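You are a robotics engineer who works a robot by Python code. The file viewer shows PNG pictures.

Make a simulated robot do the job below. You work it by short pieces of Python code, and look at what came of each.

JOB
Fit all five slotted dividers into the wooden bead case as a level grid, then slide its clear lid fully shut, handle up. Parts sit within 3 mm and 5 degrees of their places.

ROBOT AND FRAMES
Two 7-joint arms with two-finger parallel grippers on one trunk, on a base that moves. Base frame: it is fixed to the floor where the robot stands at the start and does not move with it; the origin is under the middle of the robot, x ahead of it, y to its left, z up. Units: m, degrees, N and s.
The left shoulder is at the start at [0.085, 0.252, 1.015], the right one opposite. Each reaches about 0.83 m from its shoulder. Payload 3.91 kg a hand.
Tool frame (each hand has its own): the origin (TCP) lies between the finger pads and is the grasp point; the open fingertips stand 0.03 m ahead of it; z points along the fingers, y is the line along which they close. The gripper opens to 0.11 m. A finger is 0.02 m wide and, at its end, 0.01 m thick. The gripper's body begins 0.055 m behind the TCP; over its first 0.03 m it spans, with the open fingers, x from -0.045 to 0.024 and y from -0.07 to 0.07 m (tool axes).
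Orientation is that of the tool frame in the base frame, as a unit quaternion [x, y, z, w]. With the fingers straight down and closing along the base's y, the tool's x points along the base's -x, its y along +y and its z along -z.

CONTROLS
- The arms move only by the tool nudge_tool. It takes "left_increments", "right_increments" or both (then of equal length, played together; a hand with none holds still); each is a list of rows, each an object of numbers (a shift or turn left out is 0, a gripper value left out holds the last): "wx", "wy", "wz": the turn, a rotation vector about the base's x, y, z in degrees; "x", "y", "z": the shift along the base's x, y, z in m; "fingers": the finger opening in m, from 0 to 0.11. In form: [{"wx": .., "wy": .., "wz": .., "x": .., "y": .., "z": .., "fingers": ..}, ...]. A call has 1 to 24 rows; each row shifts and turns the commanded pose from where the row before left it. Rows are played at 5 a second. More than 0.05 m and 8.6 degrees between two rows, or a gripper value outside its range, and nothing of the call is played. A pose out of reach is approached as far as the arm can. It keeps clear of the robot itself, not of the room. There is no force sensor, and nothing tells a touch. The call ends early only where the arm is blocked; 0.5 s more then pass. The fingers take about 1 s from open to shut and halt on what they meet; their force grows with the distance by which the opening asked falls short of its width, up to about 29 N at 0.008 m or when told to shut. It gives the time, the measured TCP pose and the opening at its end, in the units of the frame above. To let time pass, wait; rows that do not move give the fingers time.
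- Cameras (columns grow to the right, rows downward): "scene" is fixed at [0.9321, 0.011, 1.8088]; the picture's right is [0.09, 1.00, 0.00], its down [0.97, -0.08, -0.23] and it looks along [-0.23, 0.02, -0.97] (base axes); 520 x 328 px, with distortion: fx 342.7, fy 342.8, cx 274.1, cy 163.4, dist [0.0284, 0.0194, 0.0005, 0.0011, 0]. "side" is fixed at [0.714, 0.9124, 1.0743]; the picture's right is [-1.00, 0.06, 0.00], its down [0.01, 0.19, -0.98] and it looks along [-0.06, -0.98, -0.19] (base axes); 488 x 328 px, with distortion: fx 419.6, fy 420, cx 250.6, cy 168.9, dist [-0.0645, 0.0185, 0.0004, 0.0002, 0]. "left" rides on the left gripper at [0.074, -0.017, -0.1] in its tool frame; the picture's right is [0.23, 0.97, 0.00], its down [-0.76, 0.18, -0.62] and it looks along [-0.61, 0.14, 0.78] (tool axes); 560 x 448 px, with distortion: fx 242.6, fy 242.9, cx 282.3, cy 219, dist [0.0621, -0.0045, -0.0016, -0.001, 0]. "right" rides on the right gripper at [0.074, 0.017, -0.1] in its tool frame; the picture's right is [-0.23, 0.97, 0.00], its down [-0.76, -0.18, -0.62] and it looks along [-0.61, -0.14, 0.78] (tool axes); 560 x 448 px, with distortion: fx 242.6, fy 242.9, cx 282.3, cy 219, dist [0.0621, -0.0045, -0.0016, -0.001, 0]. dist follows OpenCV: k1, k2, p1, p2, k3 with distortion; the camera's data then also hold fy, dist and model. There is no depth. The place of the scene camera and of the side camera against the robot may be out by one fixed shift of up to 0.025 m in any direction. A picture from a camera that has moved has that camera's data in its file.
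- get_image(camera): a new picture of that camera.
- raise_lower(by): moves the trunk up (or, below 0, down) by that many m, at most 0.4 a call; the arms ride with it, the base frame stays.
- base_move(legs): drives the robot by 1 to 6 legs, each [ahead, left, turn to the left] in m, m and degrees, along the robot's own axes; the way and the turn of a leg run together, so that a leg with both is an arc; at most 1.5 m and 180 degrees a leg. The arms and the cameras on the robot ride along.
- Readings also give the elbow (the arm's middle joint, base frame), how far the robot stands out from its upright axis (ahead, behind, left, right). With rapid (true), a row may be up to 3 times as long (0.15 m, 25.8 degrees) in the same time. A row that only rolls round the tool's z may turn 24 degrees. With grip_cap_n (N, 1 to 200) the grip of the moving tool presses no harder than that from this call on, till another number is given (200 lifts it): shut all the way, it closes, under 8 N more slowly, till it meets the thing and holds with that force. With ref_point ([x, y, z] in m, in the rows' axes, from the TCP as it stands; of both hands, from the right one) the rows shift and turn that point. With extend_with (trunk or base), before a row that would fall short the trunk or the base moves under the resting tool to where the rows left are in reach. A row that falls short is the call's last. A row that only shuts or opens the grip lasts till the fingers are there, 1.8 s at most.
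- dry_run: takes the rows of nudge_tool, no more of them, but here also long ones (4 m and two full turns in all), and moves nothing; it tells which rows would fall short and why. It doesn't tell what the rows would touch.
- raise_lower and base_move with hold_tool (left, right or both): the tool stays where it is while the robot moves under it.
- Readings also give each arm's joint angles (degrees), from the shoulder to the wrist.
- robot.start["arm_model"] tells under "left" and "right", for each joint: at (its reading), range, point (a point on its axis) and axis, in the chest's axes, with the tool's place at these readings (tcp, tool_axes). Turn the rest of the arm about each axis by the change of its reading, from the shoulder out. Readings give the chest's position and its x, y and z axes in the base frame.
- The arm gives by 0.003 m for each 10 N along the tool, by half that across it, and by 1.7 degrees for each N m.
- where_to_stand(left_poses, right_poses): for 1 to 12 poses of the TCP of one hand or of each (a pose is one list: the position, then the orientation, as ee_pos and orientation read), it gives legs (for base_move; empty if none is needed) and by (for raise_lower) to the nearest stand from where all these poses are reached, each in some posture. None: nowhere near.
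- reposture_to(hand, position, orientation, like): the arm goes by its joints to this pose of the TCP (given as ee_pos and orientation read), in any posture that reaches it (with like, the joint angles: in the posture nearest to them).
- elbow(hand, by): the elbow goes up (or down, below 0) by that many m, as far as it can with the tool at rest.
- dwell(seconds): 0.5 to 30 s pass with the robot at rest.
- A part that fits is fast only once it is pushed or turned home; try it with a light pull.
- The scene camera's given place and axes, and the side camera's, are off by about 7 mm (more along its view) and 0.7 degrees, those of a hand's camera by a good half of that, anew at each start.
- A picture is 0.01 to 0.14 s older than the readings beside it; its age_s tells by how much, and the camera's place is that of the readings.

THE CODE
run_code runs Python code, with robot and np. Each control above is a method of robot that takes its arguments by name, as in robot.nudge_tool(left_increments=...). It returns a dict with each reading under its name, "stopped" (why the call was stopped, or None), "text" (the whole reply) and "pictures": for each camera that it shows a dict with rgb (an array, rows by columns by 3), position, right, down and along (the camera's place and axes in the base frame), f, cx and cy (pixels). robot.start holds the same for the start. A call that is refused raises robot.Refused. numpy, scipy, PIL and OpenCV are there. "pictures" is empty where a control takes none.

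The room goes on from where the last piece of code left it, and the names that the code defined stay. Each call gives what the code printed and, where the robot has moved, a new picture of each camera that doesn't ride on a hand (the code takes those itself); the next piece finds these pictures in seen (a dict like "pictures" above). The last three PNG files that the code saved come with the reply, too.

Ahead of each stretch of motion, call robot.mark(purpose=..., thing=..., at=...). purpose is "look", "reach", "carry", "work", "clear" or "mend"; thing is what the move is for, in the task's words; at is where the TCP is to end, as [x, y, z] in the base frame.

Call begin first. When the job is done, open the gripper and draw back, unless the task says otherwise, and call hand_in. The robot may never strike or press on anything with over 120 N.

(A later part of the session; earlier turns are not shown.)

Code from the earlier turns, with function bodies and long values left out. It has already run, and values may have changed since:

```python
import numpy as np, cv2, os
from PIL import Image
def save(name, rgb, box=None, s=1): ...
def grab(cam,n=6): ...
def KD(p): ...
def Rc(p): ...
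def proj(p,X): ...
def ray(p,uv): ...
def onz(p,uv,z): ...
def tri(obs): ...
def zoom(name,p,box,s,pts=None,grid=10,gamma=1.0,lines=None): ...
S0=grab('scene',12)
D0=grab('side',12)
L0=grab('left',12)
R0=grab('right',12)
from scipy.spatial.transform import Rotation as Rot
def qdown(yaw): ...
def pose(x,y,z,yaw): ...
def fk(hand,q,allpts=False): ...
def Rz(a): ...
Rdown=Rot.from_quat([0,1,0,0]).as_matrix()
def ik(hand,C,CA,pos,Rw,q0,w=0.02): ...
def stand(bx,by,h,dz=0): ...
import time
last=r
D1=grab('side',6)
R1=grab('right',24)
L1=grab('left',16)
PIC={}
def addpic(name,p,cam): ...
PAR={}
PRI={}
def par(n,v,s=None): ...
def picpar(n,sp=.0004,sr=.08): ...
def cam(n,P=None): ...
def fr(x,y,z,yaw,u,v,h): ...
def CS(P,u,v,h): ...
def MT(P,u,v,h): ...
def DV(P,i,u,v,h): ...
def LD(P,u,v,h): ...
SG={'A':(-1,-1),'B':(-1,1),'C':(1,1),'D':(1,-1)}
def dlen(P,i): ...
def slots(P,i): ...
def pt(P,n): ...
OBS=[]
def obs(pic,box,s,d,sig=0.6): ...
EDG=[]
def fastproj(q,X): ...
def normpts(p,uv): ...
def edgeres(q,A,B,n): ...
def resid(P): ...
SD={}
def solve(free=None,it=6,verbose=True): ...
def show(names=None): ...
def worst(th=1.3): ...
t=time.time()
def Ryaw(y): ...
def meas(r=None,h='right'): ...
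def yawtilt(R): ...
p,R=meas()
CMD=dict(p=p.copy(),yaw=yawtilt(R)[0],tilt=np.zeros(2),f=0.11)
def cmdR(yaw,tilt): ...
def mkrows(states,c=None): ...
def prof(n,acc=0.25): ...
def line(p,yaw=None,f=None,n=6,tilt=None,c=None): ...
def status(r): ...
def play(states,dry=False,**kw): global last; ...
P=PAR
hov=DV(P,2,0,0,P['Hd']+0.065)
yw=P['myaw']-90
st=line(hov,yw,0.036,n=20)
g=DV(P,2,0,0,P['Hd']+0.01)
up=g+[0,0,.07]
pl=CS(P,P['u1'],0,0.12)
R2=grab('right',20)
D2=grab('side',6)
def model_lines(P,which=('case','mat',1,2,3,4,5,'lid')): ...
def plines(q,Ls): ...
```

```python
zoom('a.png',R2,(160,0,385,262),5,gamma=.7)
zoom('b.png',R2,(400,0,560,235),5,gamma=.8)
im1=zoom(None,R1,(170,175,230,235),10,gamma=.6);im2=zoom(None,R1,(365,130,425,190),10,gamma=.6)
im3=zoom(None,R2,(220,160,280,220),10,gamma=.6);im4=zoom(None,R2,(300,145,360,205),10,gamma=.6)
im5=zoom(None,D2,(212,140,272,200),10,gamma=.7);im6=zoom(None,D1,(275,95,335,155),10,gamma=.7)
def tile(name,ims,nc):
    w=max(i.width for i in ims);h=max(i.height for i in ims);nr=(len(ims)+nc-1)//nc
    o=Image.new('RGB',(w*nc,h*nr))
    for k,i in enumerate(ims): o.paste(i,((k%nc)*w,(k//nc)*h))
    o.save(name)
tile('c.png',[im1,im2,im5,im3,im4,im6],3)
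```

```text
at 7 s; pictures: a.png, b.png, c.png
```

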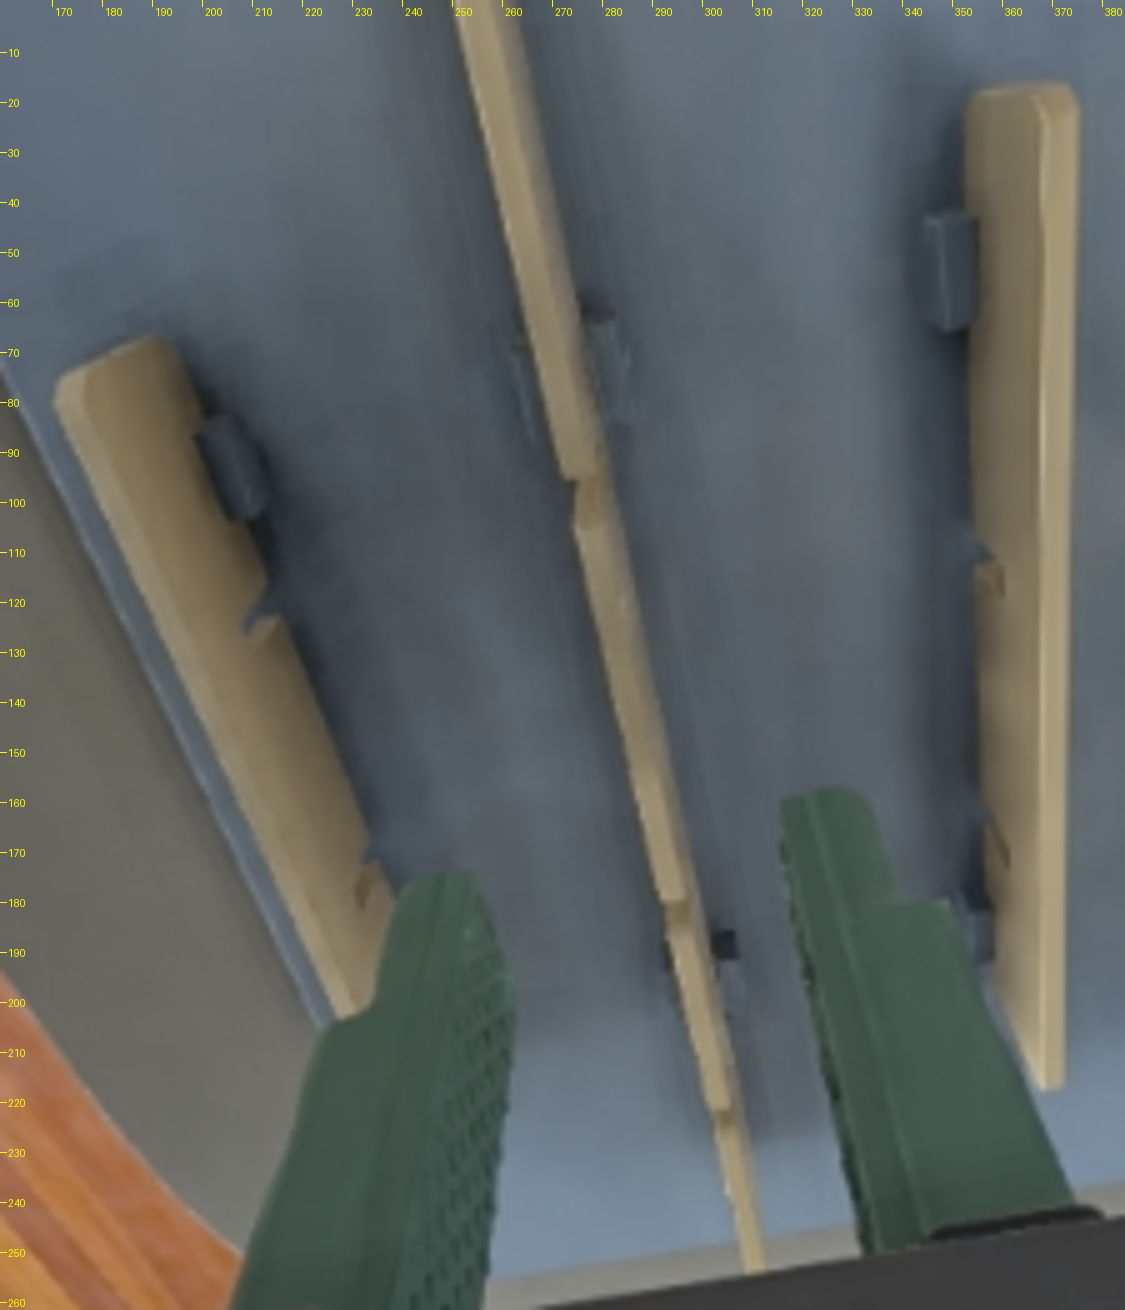

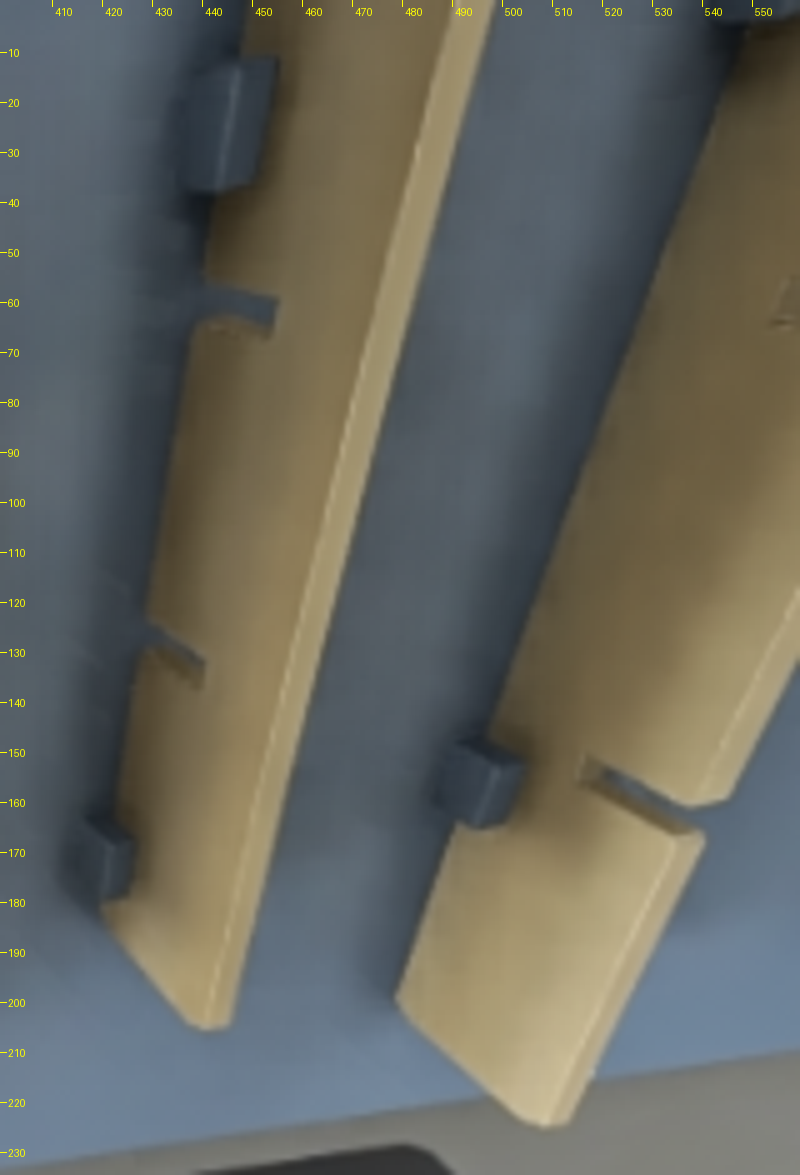

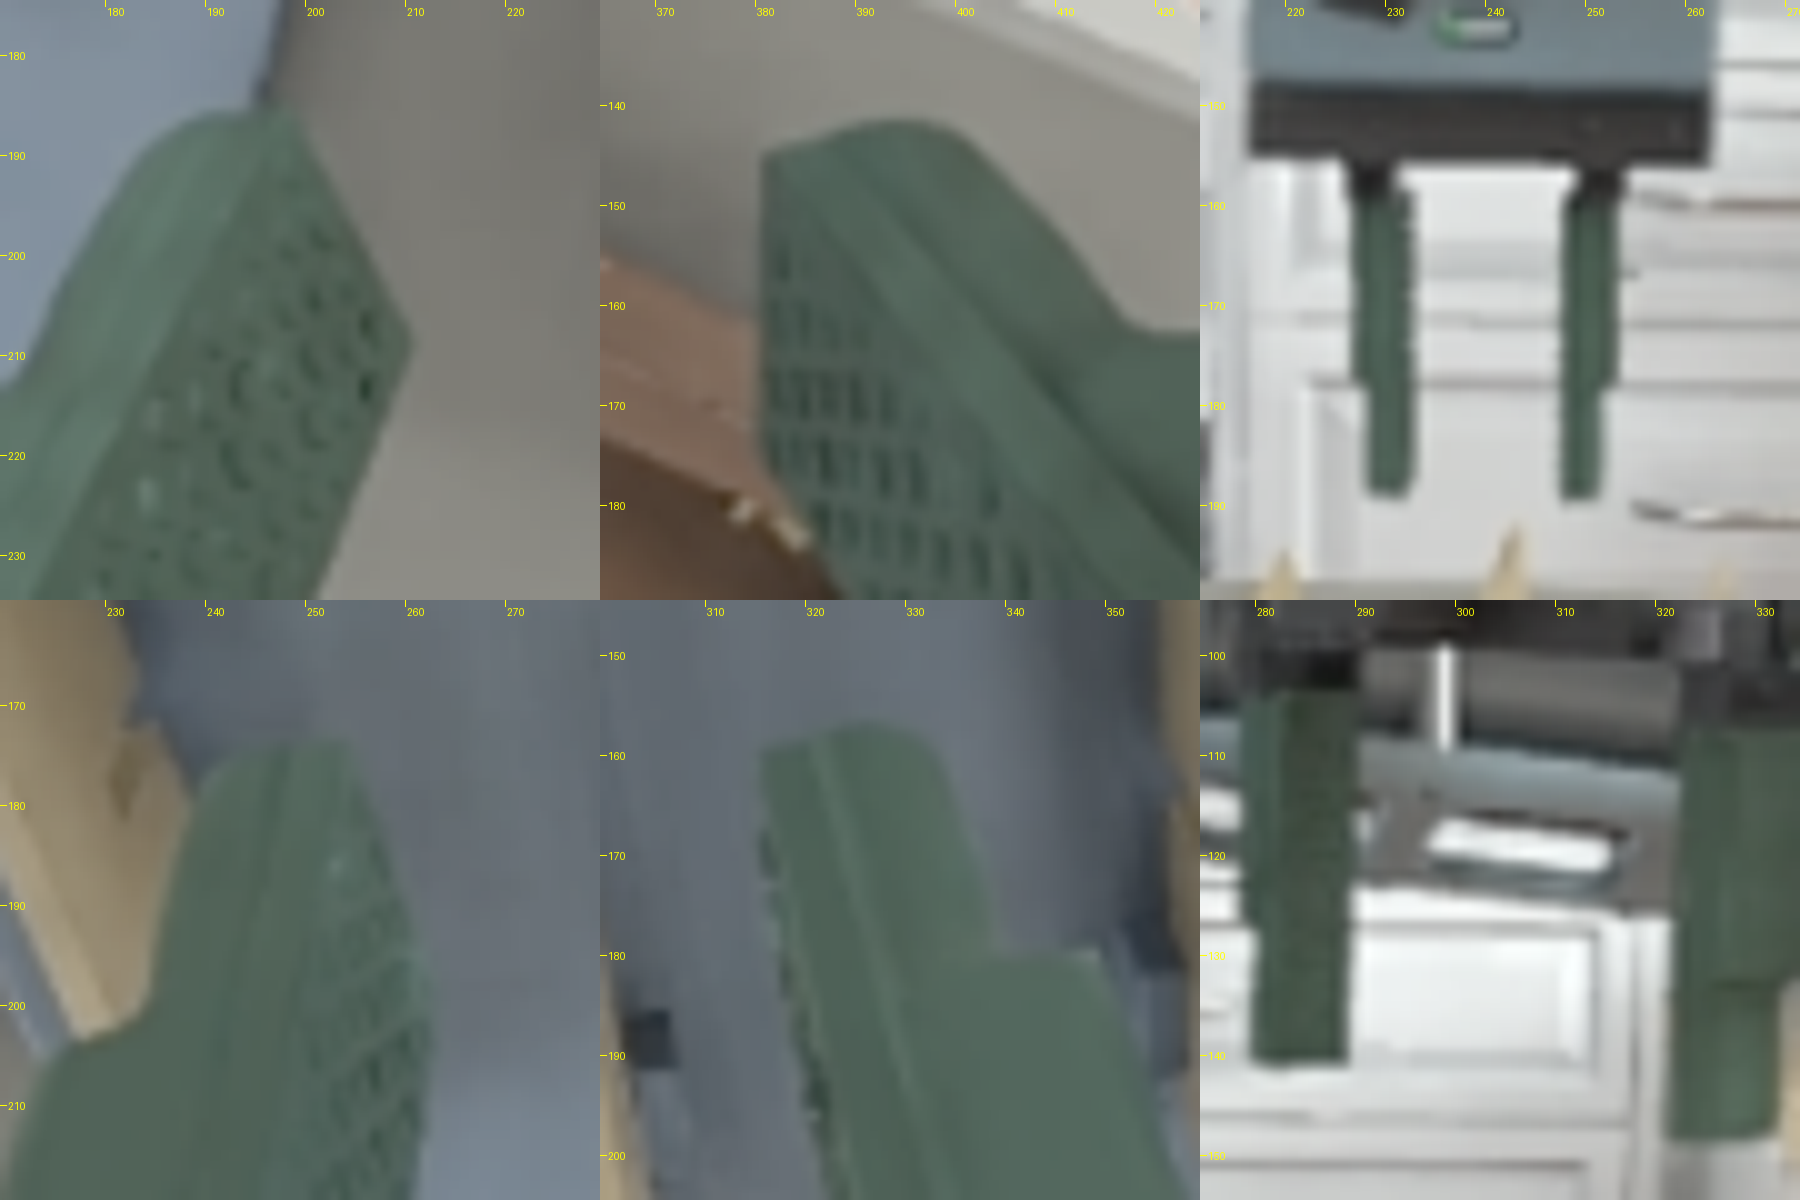

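```python
from scipy.ndimage import map_coordinates, gaussian_filter1d
MR=np.array([[-0.227,0.974,0],[0,0,0],[-0.6067,-0.1414,0.7823]]);MR[0]/=np.linalg.norm(MR[0]);MR[2]-=MR[0]*(MR[0]@MR[2]);MR[2]/=np.linalg.norm(MR[2]);MR[1]=np.cross(MR[2],MR[0])
MP=np.array([0.0737,0.0171,-0.1])
def tool(n,P=None):
    P=P or PAR;p=PIC[n];R=p.setdefault('_R',Rc(p))
    dp=np.array([P.get(f'{n}_p{i}',0) for i in range(3)]);dr=np.array([P.get(f'{n}_r{i}',0) for i in range(3)])
    pos=p['position']+R.T@dp;Rt=(cv2.Rodrigues(dr)[0]@R).T@MR
    return pos-Rt@MP,Rt
def TL(P,n,x,y,z):
    p,R=tool(n,P);return p+R@np.array([x,y,z])
for n in ('R0','R1','R2'):
    p=PIC[n];Rt=Rc(p).T@MR;print(n,(p['position']-Rt@MP).round(4),yawtilt(Rt))
for n in ('L0','R0','R1','L1','R2'):
    for i in range(3): PRI[f'{n}_p{i}']=(0,.0008);PRI[f'{n}_r{i}']=(0,np.radians(.15))
par('fw',.01,.0007);par('fz',.03,.0005);par('fo',0,.0005)
def ftip(n,sx,sy,op): return lambda P:TL(P,n,sx*P['fw'],sy*(op/2+P['fo']),P['fz'])
def addpt(pic,f,uv,sig=.5): OBS.append((pic,f,np.array(uv,float),sig))
addpt('R1',ftip('R1',1,-1,.1102),(198.3,185.3));addpt('R1',ftip('R1',-1,-1,.1102),(211,208.7))
addpt('R1',ftip('R1',1,1,.1102),(380.6,144.8));addpt('R1',ftip('R1',-1,1,.1102),(380.2,175))
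addpt('R2',ftip('R2',1,-1,.0359),(254.3,173.2));addpt('R2',ftip('R2',-1,-1,.0359),(263,199.5),1.);addpt('R2',ftip('R2',1,1,.0359),(315.4,159.3))
addpic('D2',D2,'side');addpic('D1',D1,'side')
addpt('D2',lambda P:TL(P,'R2',0,.023,P['fz']),(230.5,189.3));addpt('D2',lambda P:TL(P,'R2',0,-.023,P['fz']),(249.5,189.5))
addpt('D1',lambda P:TL(P,'R1',0,-.06,P['fz']),(284.5,140.8));addpt('D1',lambda P:TL(P,'R1',0,.06,P['fz']),(326.7,148.3))
obs('R2',(160,0),5,dict(d2_s3=(585,503),d2_s2=(676,914),d2_s1=(719,1115)),.7)
obs('R2',(400,0),5,dict(d5_s1=(708,820)),.7)
def chan(p,k):
    I=p['rgb'].astype(float)
    return {'R':I[...,0],'Y':I@[.3,.59,.11],'RB':I[...,0]-I[...,2],'RG':I[...,0]-I[...,1],'G':I[...,1],'B':I[...,2]}[k]
def findedge(pic,A,B,ins,ch='R',t=(0.05,.95),N=14,rng=3,pol=1,mask=None,ming=1.5,P=None):
    # ins: a 3D direction (fn or array) pointing to the side whose channel value is higher (pol=1)
    P=P or PAR;q=cam(pic,P);I=chan(PIC[pic],ch);a,b=pt(P,A),pt(P,B);out=[]
    for s in np.linspace(*t,N):
        X=a+(b-a)*s;uv=fastproj(q,X)[0];d=fastproj(q,X+(b-a)*1e-3)[0]-uv;d/=np.linalg.norm(d);nrm=np.array([-d[1],d[0]])
        if nrm@(fastproj(q,X+np.array(ins)*1e-3)[0]-uv)<0: nrm=-nrm
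        if not(3<uv[0]<I.shape[1]-4 and 3<uv[1]<I.shape[0]-4): continue
        if mask is not None and not mask(uv): continue
        o=np.arange(-rng-1.5,rng+1.51,.1);pr=0
        for k in(-1.5,-.75,0,.75,1.5):
            xy=uv+o[:,None]*nrm+k*d;pr=pr+map_coordinates(I,[xy[:,1],xy[:,0]],order=3,prefilter=False,mode='nearest')/5
        gr=gaussian_filter1d(pr,4,order=1,mode='nearest')*10*pol;gr[np.abs(o)>rng]=-1e9;j=np.argmax(gr)
        if gr[j]<ming or abs(o[j])>rng-.15: continue
        out.append(uv+o[j]*nrm)
    return np.array(out)
EPT={}
def edge(pic,A,B,ins,sig=.35,**kw):
    e=findedge(pic,A,B,ins,**kw)
    if len(e)>=2:
        EDG.append((pic,A,B,normpts(PIC[pic],e),sig*max(1,np.sqrt(len(e)/3))));EPT.setdefault(pic,[]).extend(e)
    return e
def dv(i,su,sv,sh): return lambda P:DV(P,i,su*P['td']/2,sv*dlen(P,i),sh*P['Hd'])
def mt(u,sv): return lambda P:MT(P,u*P['ml'],sv*P['mw'],0)
obs('R2',(160,0),5,dict(d3_tp=(1062,88),d3_tm=(1052,1093),d1_tp=(62,385)),1.5)
obs('R2',(400,0),5,dict(d4_tm=(218,1035),d5_tm=(555,1133)),1.5)
solve(it=3);show([k for k in PAR if k.startswith('right') or k.startswith('R') or k in('fw','fz','fo')])
X,Y,Z=np.eye(3)
notf=lambda uv: uv[1]<235
edge('R2',dv(1,-1,1,1),dv(1,-1,-1,1),X,t=(.05,.65))
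edge('R2',dv(1,-1,1,1),dv(1,-1,1,0),-Y,t=(.2,.8),N=4)
edge('R2',dv(2,-1,1,1),dv(2,-1,-1,1),X,N=20,mask=lambda uv:uv[1]<250)
edge('R2',dv(3,1,1,1),dv(3,1,-1,1),-X)
edge('R2',dv(3,1,1,1),dv(3,1,1,0),-Y,t=(.2,.8),N=4)
edge('R2',dv(3,-1,-1,1),dv(3,-1,-1,0),Y,t=(.15,.5),N=4)
edge('R2',dv(3,-1,1,0),dv(3,-1,-1,0),Z,t=(.2,.65),N=8,sig=.6)
for i in(4,5):
    edge('R2',dv(i,1,1,1),dv(i,1,-1,1),-X,N=20)
    edge('R2',dv(i,-1,-1,1),dv(i,-1,-1,0),Y,t=(.15,.85),N=6)
    edge('R2',dv(i,-1,1,0),dv(i,-1,-1,0),Z,t=(.2,.7),N=10,sig=.6)
edge('R2',mt(0,1),mt(0,-1),X,ch='RB',pol=-1,t=(.05,.62))
edge('R2',mt(0,-1),mt(1,-1),Y,ch='RB',pol=-1,t=(.25,.6))
# far views of the dividers
for pic,msk in(('R1',lambda uv:uv[1]<232 or uv[0]<135),('L0',lambda uv:uv[1]<200 or uv[0]<65)):
    for i in range(1,6): edge(pic,dv(i,1,1,1),dv(i,1,-1,1),-X,N=16,rng=2,mask=msk)
edge('R0',dv(1,1,1,1),dv(1,1,-1,1),-X,N=12,rng=2)
PRI['td']=(.004,.0005)
solve(it=3);show();worst(1.6)
zoom('a.png',R2,(0,0,560,290),3,grid=20,gamma=.8,lines=plines(cam('R2'),model_lines(PAR)),pts=EPT['R2'])
for n in ('R0','R1','R2'):
    p,Rt=tool(n);print(n,p.round(4),yawtilt(Rt))
```

```text
R0 [ 0.4089 -0.1404  0.998 ] (np.float64(-0.0398143156287036), array([ 0.01456816, -0.00780838]))
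R1 [0.5622 0.1202 0.9983] (np.float64(30.065483879057748), array([ 0.0541583 , -0.01797604]))
R2 [ 0.6721 -0.1068  0.8571] (np.float64(-97.44822699384409), array([ 0.19904799, -0.07504593]))
rms 0.6719437121517261 392
right_p0=-1.89(0.40) right_r0=0.33(0.16) right_p1=1.55(0.55) right_r1=0.51(0.13) right_p2=-3.96(0.73) right_r2=-0.09(0.11) R0_p0=0.32(0.72) R0_r0=0.06(0.12) R0_p1=0.22(0.72) R0_r1=-0.08(0.11) R0_p2=0.03(0.71) R0_r2=0.01(0.11) R1_p0=0.61(0.67) R1_r0=-0.08(0.12) R1_p1=-0.33(0.66) R1_r1=0.06(0.11) R1_p2=-0.51(0.61) R1_r2=0.02(0.10) R2_p0=0.45(0.69) R2_r0=0.09(0.14) R2_p1=0.28(0.67) R2_r1=-0.06(0.13) R2_p2=0.20(0.67) R2_r2=0.02(0.12) fw=9.68(0.15) fz=29.98(0.49) fo=0.74(0.21)
rms 0.6080743072174313 675
scene_p0=-21.08(5.57) scene_r0=-0.19(0.34) scene_p1=2.16(6.19) scene_r1=-0.82(0.30) scene_p2=-1.47(2.78) scene_r2=-0.42(0.15) side_p0=-0.41(2.57) side_r0=0.20(0.12) side_p1=-1.59(1.98) side_r1=-0.33(0.15) side_p2=15.57(3.16) side_r2=0.25(0.12) left_p0=-1.39(1.51) left_r0=-0.13(0.20) left_p1=-0.33(1.63) left_r1=-0.22(0.18) left_p2=5.90(1.47) left_r2=0.13(0.16) right_p0=-1.88(0.36) right_r0=0.33(0.13) right_p1=1.59(0.48) right_r1=0.51(0.12) right_p2=-4.20(0.71) right_r2=-0.07(0.11) L0_p0=-0.22(0.75) L0_r0=-0.06(0.13) L0_p1=-0.17(0.74) L0_r1=-0.02(0.12) L0_p2=0.40(0.75) L0_r2=-0.01(0.13) R0_p0=0.33(0.71) R0_r0=0.04(0.12) R0_p1=0.11(0.71) R0_r1=-0.07(0.11) R0_p2=0.09(0.70) R0_r2=0.01(0.11) R1_p0=0.66(0.66) R1_r0=-0.12(0.11) R1_p1=-0.40(0.65) R1_r1=0.06(0.11) R1_p2=-0.32(0.60) R1_r2=-0.02(0.09) L1_p0=0.12(0.76) L1_r0=0.05(0.13) L1_p1=0.15(0.76) L1_r1=-0.01(0.12) L1_p2=0.02(0.77) L1_r2=0.03(0.13) cx=678.57(0.93) cy=213.28(0.89) cyaw=-8.30(0.15) zt=747.74(1.27) a=69.28(0.43) b=104.41(0.49) w=10.04(0.44) H=54.75(0.67) zf=4.63(0.71) hn=46.00(10.00) zr=43.37(0.66) u1=-31.80(0.43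) u2=14.24(0.42) v1=-43.94(0.30) v2=17.68(0.30) v3=61.56(0.34) g=4.81(0.14) e=2.27(0.41) mx=591.64(0.74) my=-100.75(0.80) myaw=-7.74(0.17) zm=5.83(0.91) mw=134.15(0.51) ml=477.05(1.70) Hd=38.89(0.41) td=4.14(0.22) cl=0.54(0.41) lx=906.84(1.41) ly=-145.47(1.19) lyaw=-7.71(0.28) lz=20.36(1.11) lw=108.44(0.68) ll=149.75(1.31) hw=40.01(0.42) h0=2.13(0.91) h1=14.01(0.96) hh=14.27(0.88) d1x=615.71(0.71) d1y=-104.78(0.70) d1yaw=-0.09(0.20) d1lean=0.14(0.72) d2x=673.27(0.84) d2y=-112.75(0.75) d2yaw=-0.11(0.16) d2lean=-0.43(1.26) d3x=730.57(0.83) d3y=-120.57(0.79) d3yaw=-0.13(0.17) d3lean=-0.56(0.49) d4x=787.83(0.96) d4y=-128.56(0.93) d4yaw=-0.08(0.20) d4lean=-0.11(0.49) d5x=845.07(1.12) d5y=-135.96(1.03) d5yaw=-0.12(0.21) d5lean=0.46(0.60) R2_p0=0.48(0.68) R2_r0=0.16(0.13) R2_p1=0.55(0.65) R2_r1=-0.07(0.12) R2_p2=-0.00(0.65) R2_r2=0.09(0.10) fw=9.68(0.15) fz=29.98(0.49) fo=0.82(0.20)
R1 far_3a_b [-1.3 -1.9]
R1 d1_bm [2.6 0. ]
R2 d2_s3 [-0.5 -1.6]
R0 [ 0.4092 -0.14    0.9981] (np.float64(0.011693946044272268), array([ 0.0504809 , -0.05440693]))
R1 [0.5613 0.1205 0.9982] (np.float64(30.01181867585865), array([-0.00870698,  0.08689757]))
R2 [ 0.6725 -0.1077  0.8577] (np.float64(-97.33258397004431), array([ 0.05025633, -0.01981135]))
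at 7 s; pictures: a.png
```

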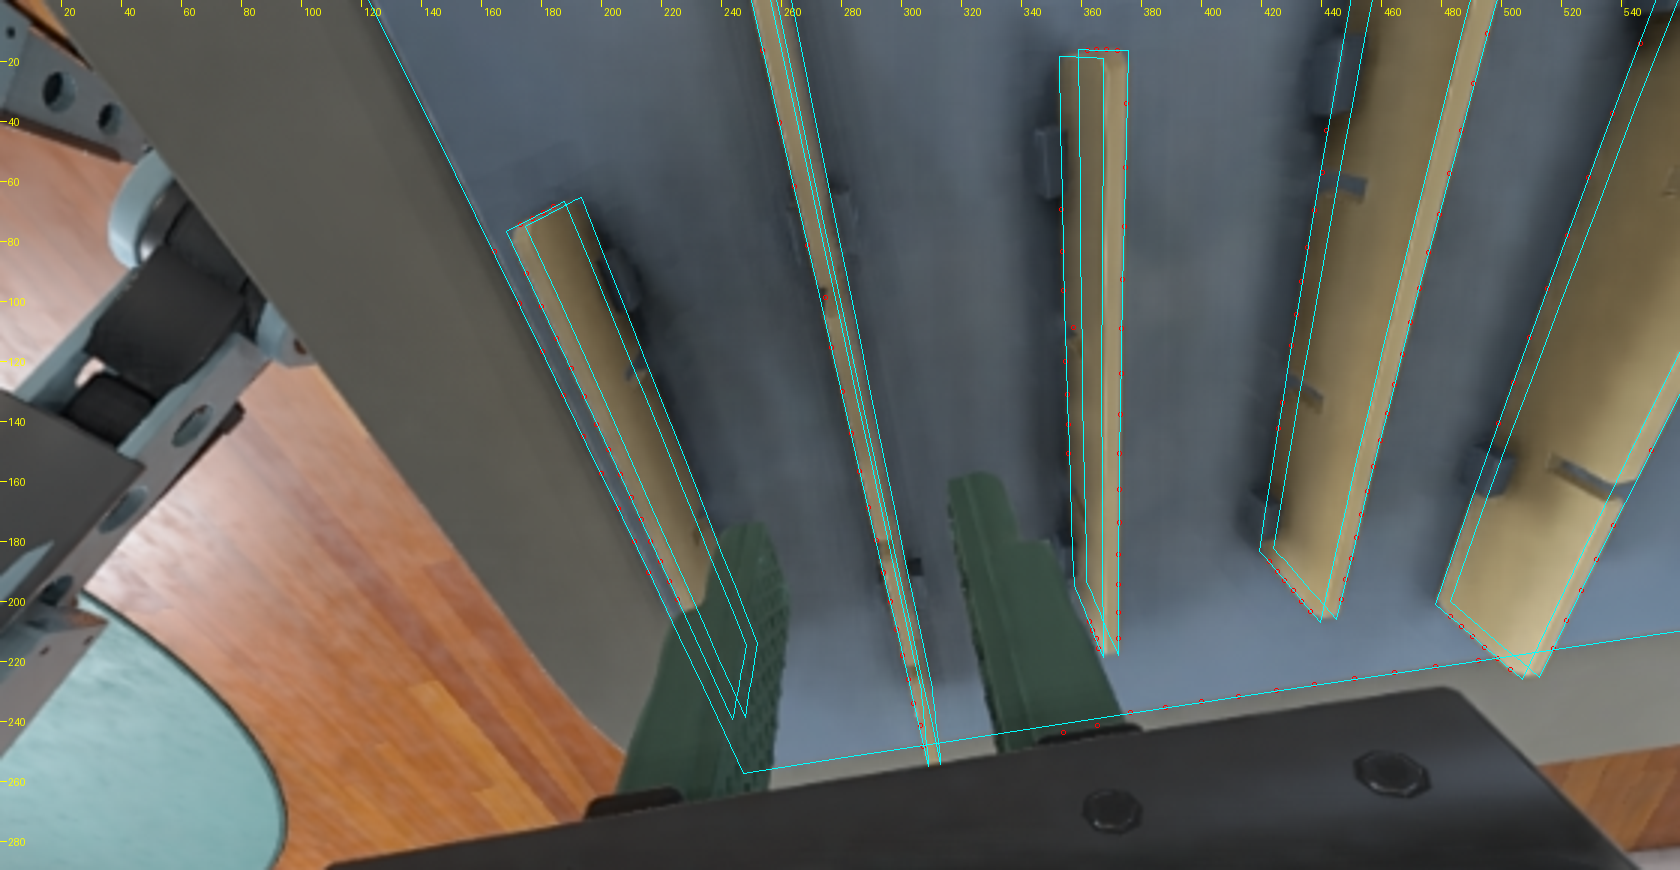

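```python
def rel(pic,target,yaw):
    p,R=tool(pic);y,t=yawtilt(R);dy=(yaw-y+180)%360-180
    return CMD['p']+np.array(target)-p,CMD['yaw']+dy
g=DV(PAR,2,0,0,PAR['Hd']+0.010)
tp,ty=rel('R2',g,PAR['myaw']+PAR['d2yaw']-90)
st=line(tp,ty,0.02,n=6)
for k,s in enumerate(st):
    w=min(1,(k+1)/3); st[k]=(np.r_[CMD['p'][:2]+(tp[:2]-CMD['p'][:2])*w,s[0][2]],CMD['yaw']+(ty-CMD['yaw'])*w,s[2],s[3])
st.append((tp,ty,np.zeros(2),0.0))
play(st)
R3=grab('right',16);addpic('R3',R3,'right');picpar('R3',.0008,.15)
print(tool('R3')[0].round(4),yawtilt(tool('R3')[1]),CMD)
zoom('a.png',R3,(0,0,560,290),3,grid=20,gamma=.8,lines=plines(cam('R3'),model_lines(PAR)))
zoom('b.png',R3,(0,0,560,290),3,grid=20,gamma=.8)
```

```text
t 8.6 stopped None pos [ 0.6744 -0.1132  0.8038] err mm [0.3 1.2 1.2] yaw -97.87 (cmd -98.16) tilt [0.01 0.16] grip 0.0029 q [122.0, 85.5, -91.5, 127.1, -92.7, 86.7, -10.2] chest [0.1966, 0.0717, 1.0282]
["right joints allow a turn about the tool's z of: [180.0, -160.0]"]
[ 0.6742 -0.1129  0.8044] (np.float64(-97.98837658587664), array([-0.04911896,  0.14643844])) {'p': array([ 0.67411865, -0.11436188,  0.80258284]), 'yaw': np.float64(-98.160270503689), 'tilt': array([0., 0.]), 'f': 0.0}
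at 9 s; pictures: scene, side, a.png, b.png
```

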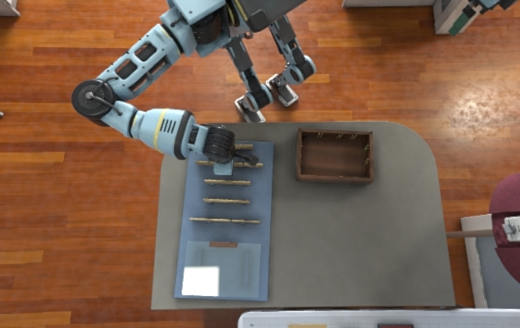

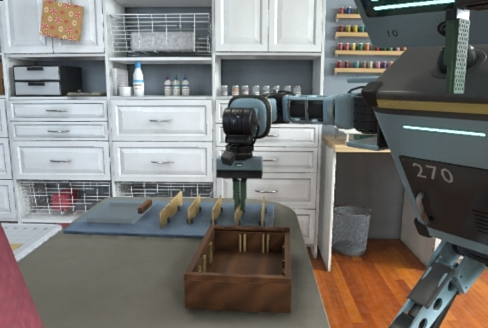

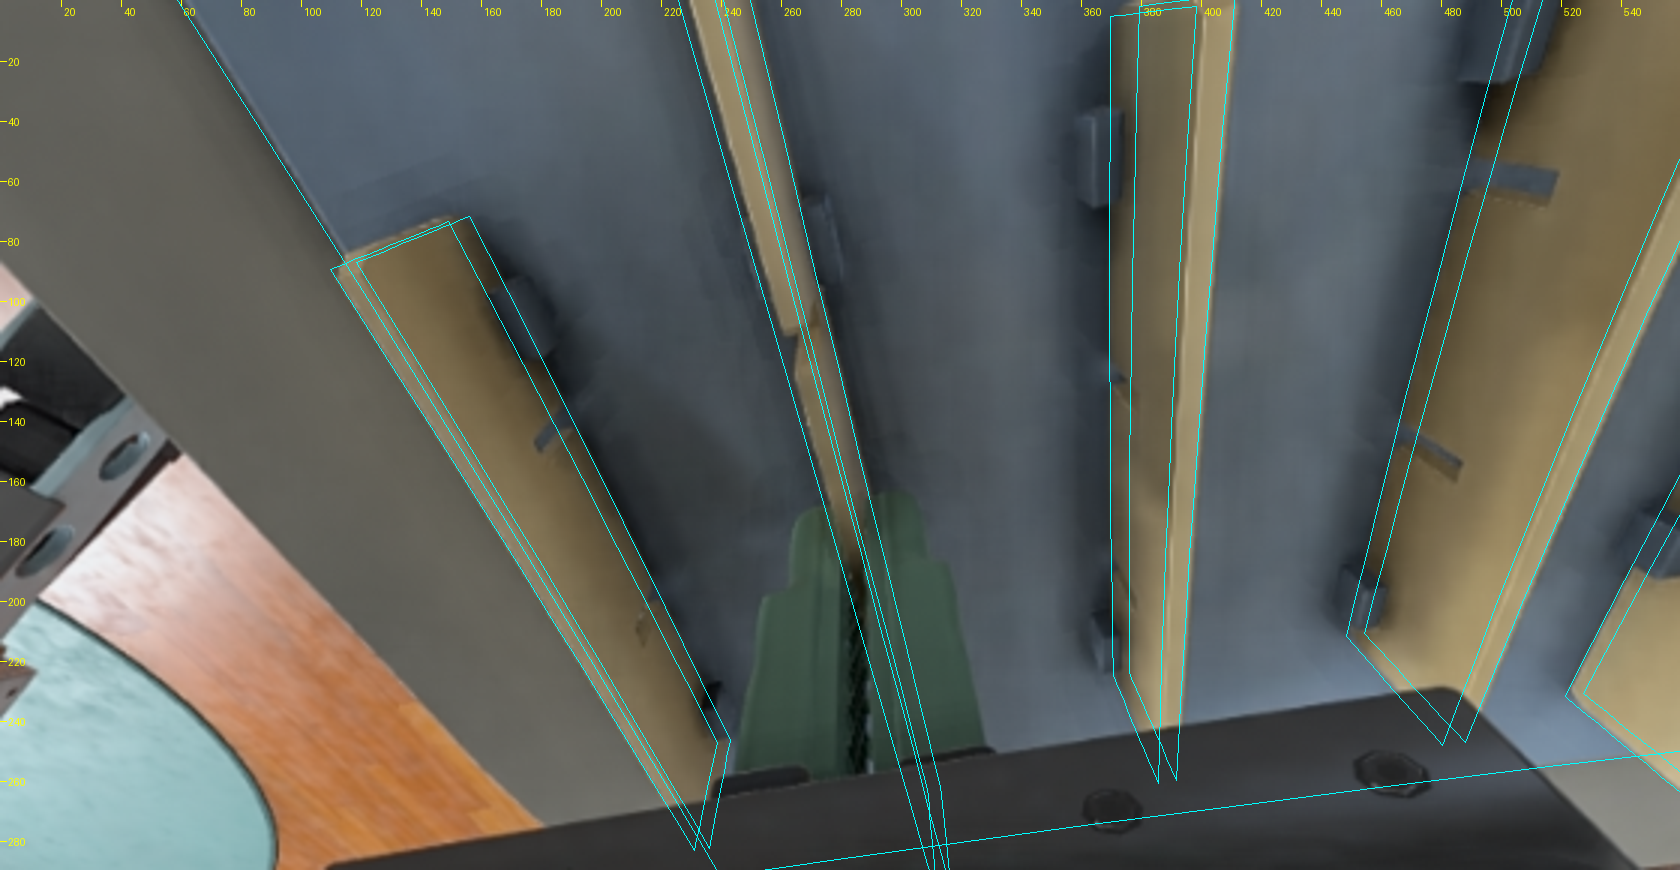

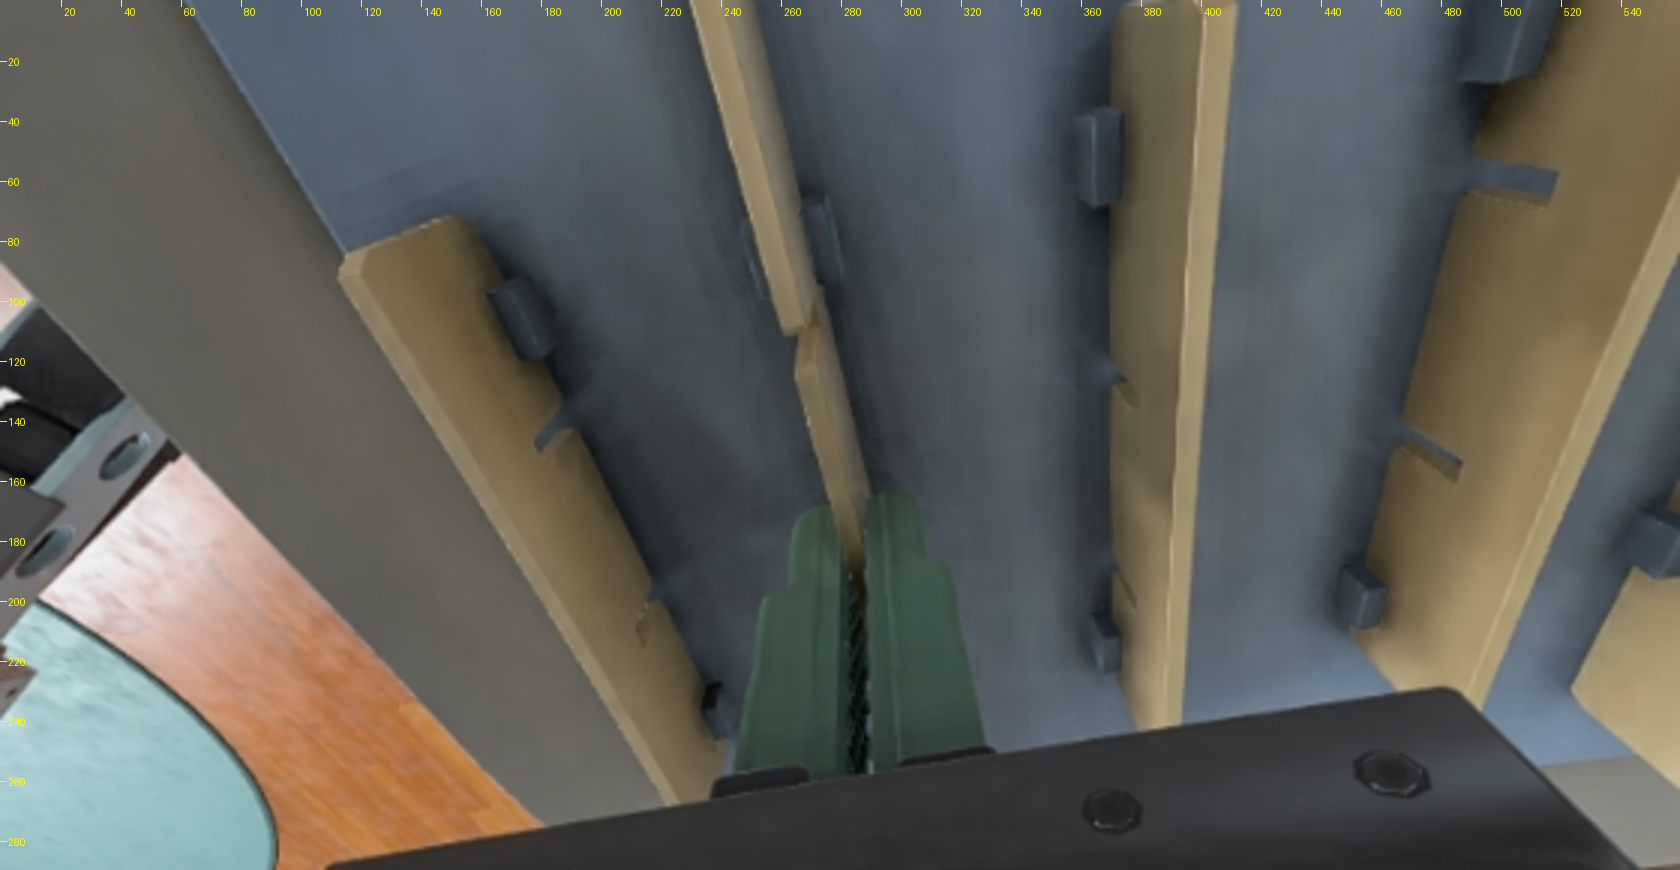

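```python
body=lambda uv: uv[1]<275-(uv[0]-170)*0.148-5 if uv[0]<490 else True
def matedges(pic,spec,rng=3):
    pass
edge('R3',dv(1,-1,1,1),dv(1,-1,-1,1),X,t=(.05,.85),rng=4,mask=body)
edge('R3',dv(1,1,1,1),dv(1,1,1,0),-Y,t=(.2,.8),N=4,rng=4)
edge('R3',dv(3,1,1,1),dv(3,1,-1,1),-X,mask=body)
edge('R3',dv(3,-1,1,0),dv(3,-1,-1,0),Z,t=(.2,.65),N=8,sig=.6)
edge('R3',dv(4,1,1,1),dv(4,1,-1,1),-X,N=20,mask=lambda uv:uv[1]<225)
edge('R3',dv(4,-1,1,0),dv(4,-1,-1,0),Z,t=(.2,.7),N=10,sig=.6)
edge('R3',dv(5,-1,-1,1),dv(5,-1,-1,0),Y,t=(.5,.9),N=4)
edge('R3',mt(0,1),mt(0,-1),X,ch='RB',pol=-1,t=(.1,.37),rng=4)
solve(it=3);show([k for k in PAR if k.startswith('right') or k.startswith('R') or k[:2]=='d2' or k in('fw','fz','fo','Hd','td','cl','zt','zm')])
p3,Rt3=tool('R3');print(p3,yawtilt(Rt3))
print('divider top centre in tool',Rt3.T@(DV(PAR,2,0,0,PAR['Hd'])-p3),'axis',Rt3.T@(DV(PAR,2,0,1,0)-DV(PAR,2,0,0,0)))
def spline(keys,n,acc=.25):
    # keys: list of (pos,yaw); smooth path through a rounded polyline
    K=np.array([np.r_[CMD['p'],CMD['yaw']]]+[np.r_[k[0],k[1]] for k in keys])
    seg=np.maximum(np.linalg.norm(np.diff(K[:,:3],axis=0),axis=1)/.035,np.abs(np.diff(K[:,3]))/8.);s=np.r_[0,np.cumsum(seg)]
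    u=np.linspace(0,s[-1],400);D=np.stack([np.interp(u,s,K[:,j]) for j in range(4)],1)
    m=int(400*.9/s[-1]);pad=np.r_[2*D[0]-D[m:0:-1],D,2*D[-1]-D[-2:-m-2:-1]]
    D=np.stack([np.convolve(pad[:,j],np.ones(2*m+1)/(2*m+1),'valid') for j in range(4)],1)
    o=[np.array([np.interp(x*s[-1],u,D[:,j]) for j in range(4)]) for x in prof(n,acc)]
    o[-1]=K[-1]
    return [(x[:3],x[3],CMD['tilt'].copy(),None) for x in o]
def chk(st):
    rows=mkrows(st);print(len(rows),'max step',max(np.linalg.norm([r['x'],r['y'],r['z']]) for r in rows).round(4),'max turn',max(np.linalg.norm([r['wx'],r['wy'],r['wz']]) for r in rows).round(2))
def playlong(st,**kw):
    k=(len(st)+23)//24;m=(len(st)+k-1)//k
    for i in range(0,len(st),m):
        r=play(st[i:i+m],**kw)
        if r['stopped']: break
    return r
hv=CS(PAR,PAR['u1'],0,0);hv[2]=0.858
up=CMD['p']+[0,0,.066]
st=spline([(up,CMD['yaw']),(np.r_[hv[:2],0.868],PAR['cyaw']+90),(hv,PAR['cyaw']+90)],23,acc=.12)
chk(st)
for s in st: print(s[0].round(4),round(s[1],1))
```

```text
rms 0.6038012615502101 741
right_p0=-1.93(0.34) right_r0=0.28(0.12) right_p1=1.71(0.46) right_r1=0.49(0.11) right_p2=-3.98(0.70) right_r2=-0.03(0.10) R0_p0=0.45(0.70) R0_r0=0.07(0.11) R0_p1=0.23(0.70) R0_r1=-0.09(0.10) R0_p2=0.15(0.70) R0_r2=-0.00(0.10) R1_p0=0.84(0.64) R1_r0=-0.08(0.11) R1_p1=-0.32(0.63) R1_r1=0.06(0.10) R1_p2=-0.34(0.57) R1_r2=-0.05(0.09) zt=747.75(1.19) zm=5.54(0.89) Hd=39.22(0.37) td=4.16(0.22) cl=0.55(0.41) d2x=673.45(0.71) d2y=-112.33(0.64) d2yaw=-0.05(0.16) d2lean=-0.59(1.25) R2_p0=0.37(0.55) R2_r0=0.14(0.12) R2_p1=0.27(0.56) R2_r1=-0.08(0.10) R2_p2=-0.28(0.51) R2_r2=0.05(0.09) fw=9.66(0.15) fz=29.98(0.49) fo=0.76(0.20) R3_p0=0.07(0.56) R3_r0=-0.01(0.12) R3_p1=0.48(0.55) R3_r1=-0.01(0.11) R3_p2=0.56(0.53) R3_r2=0.11(0.09)
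[ 0.67398467 -0.11358292  0.80427951] (np.float64(-97.8993482084972), array([-0.01786627,  0.19966932]))
divider top centre in tool [ 0.00117758 -0.00086423  0.01177356] axis [ 9.99999184e-01 -1.00789973e-03 -7.84372493e-04]
23 max step 0.0292 max turn 9.73
[ 0.6741 -0.1144  0.8103] -98.2
[ 0.6741 -0.1144  0.8334] -98.2
[ 0.6738 -0.1103  0.8624] -96.0
[ 0.6725 -0.0949  0.8685] -87.6
[ 0.6711 -0.0769  0.8685] -77.9
[ 0.6696 -0.0589  0.8685] -68.2
[ 0.6682 -0.0409  0.8685] -58.4
[ 0.6667 -0.0229  0.8684] -48.7
[ 0.6652 -0.0049  0.8684] -39.0
[0.6638 0.0131 0.8684] -29.2
[0.6623 0.0311 0.8683] -19.5
[0.6609 0.0491 0.8683] -9.8
[0.6594 0.0671 0.8683] -0.0
[0.6579 0.0851 0.8682] 9.7
[0.6565 0.1031 0.8682] 19.4
[0.655  0.1211 0.8682] 29.2
[0.6536 0.1391 0.8681] 38.9
[0.6521 0.1571 0.8681] 48.6
[0.6506 0.1751 0.8681] 58.4
[0.6492 0.1931 0.868 ] 68.1
[0.6479 0.209  0.8671] 76.7
[0.6473 0.2159 0.8605] 80.5
[0.6472 0.2182 0.858 ] 81.7
at 9 s; pictures: none, as the robot has not moved
```

```python
robot.mark(purpose='carry',thing='long slotted divider',at=[round(hv[0],3),round(hv[1],3),0.802])
play(line(CMD['p']+[0,0,.062],n=4))
st=line(hv,PAR['cyaw']+90,n=24)
s_=prof(24,.12)
st=[(CMD['p']+(hv-CMD['p'])*s+[0,0,.008*np.sin(np.pi*s)],CMD['yaw']+(PAR['cyaw']+90-CMD['yaw'])*s,np.zeros(2),None) for s in s_]
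chk(st)
play(st)
R4=grab('right',20);addpic('R4',R4,'right');picpar('R4',.0008,.15)
D4=grab('side',10);addpic('D4',D4,'side');S4=grab('scene',10);addpic('S4',S4,'scene')
print(tool('R4')[0].round(4),yawtilt(tool('R4')[1]),CMD)
zoom('a.png',R4,(0,0,560,290),3,grid=20,gamma=.65,lines=plines(cam('R4'),model_lines(PAR,('case',))))
zoom('b.png',R4,(0,0,560,290),3,grid=20,gamma=.65)
zoom('c.png',D4,(175,150,310,320),7,grid=10,gamma=.7)
```

```text
t 9.8 stopped None pos [ 0.676  -0.1118  0.8658] err mm [1.9 2.6 1.2] yaw -98.03 (cmd -98.16) tilt [0.1  0.24] grip 0.0029 q [126.8, 85.0, -84.4, 126.4, -85.2, 96.0, -10.1] chest [0.1967, 0.0717, 1.0282]
["right joints allow a turn about the tool's z of: [180.0, -160.0]"]
24 max step 0.0159 max turn 8.51
t 15.1 stopped None pos [0.6477 0.2174 0.8606] err mm [ 0.5 -0.8  2.6] yaw 81.56 (cmd 81.70) tilt [0.01 0.16] grip 0.0029 q [128.5, 26.9, -88.4, 96.0, -86.5, 92.7, -162.1] chest [0.1967, 0.0725, 1.0262]
["right joints allow a turn about the tool's z of: [330.0, -10.0]"]
[0.6472 0.2182 0.8599] (np.float64(81.36517072492943), array([0.04930362, 0.12512691])) {'p': array([0.64715039, 0.21816921, 0.858     ]), 'yaw': np.float64(81.70476939389643), 'tilt': array([0., 0.]), 'f': 0.0}
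at 15 s; pictures: scene, side, a.png, b.png, c.png
```

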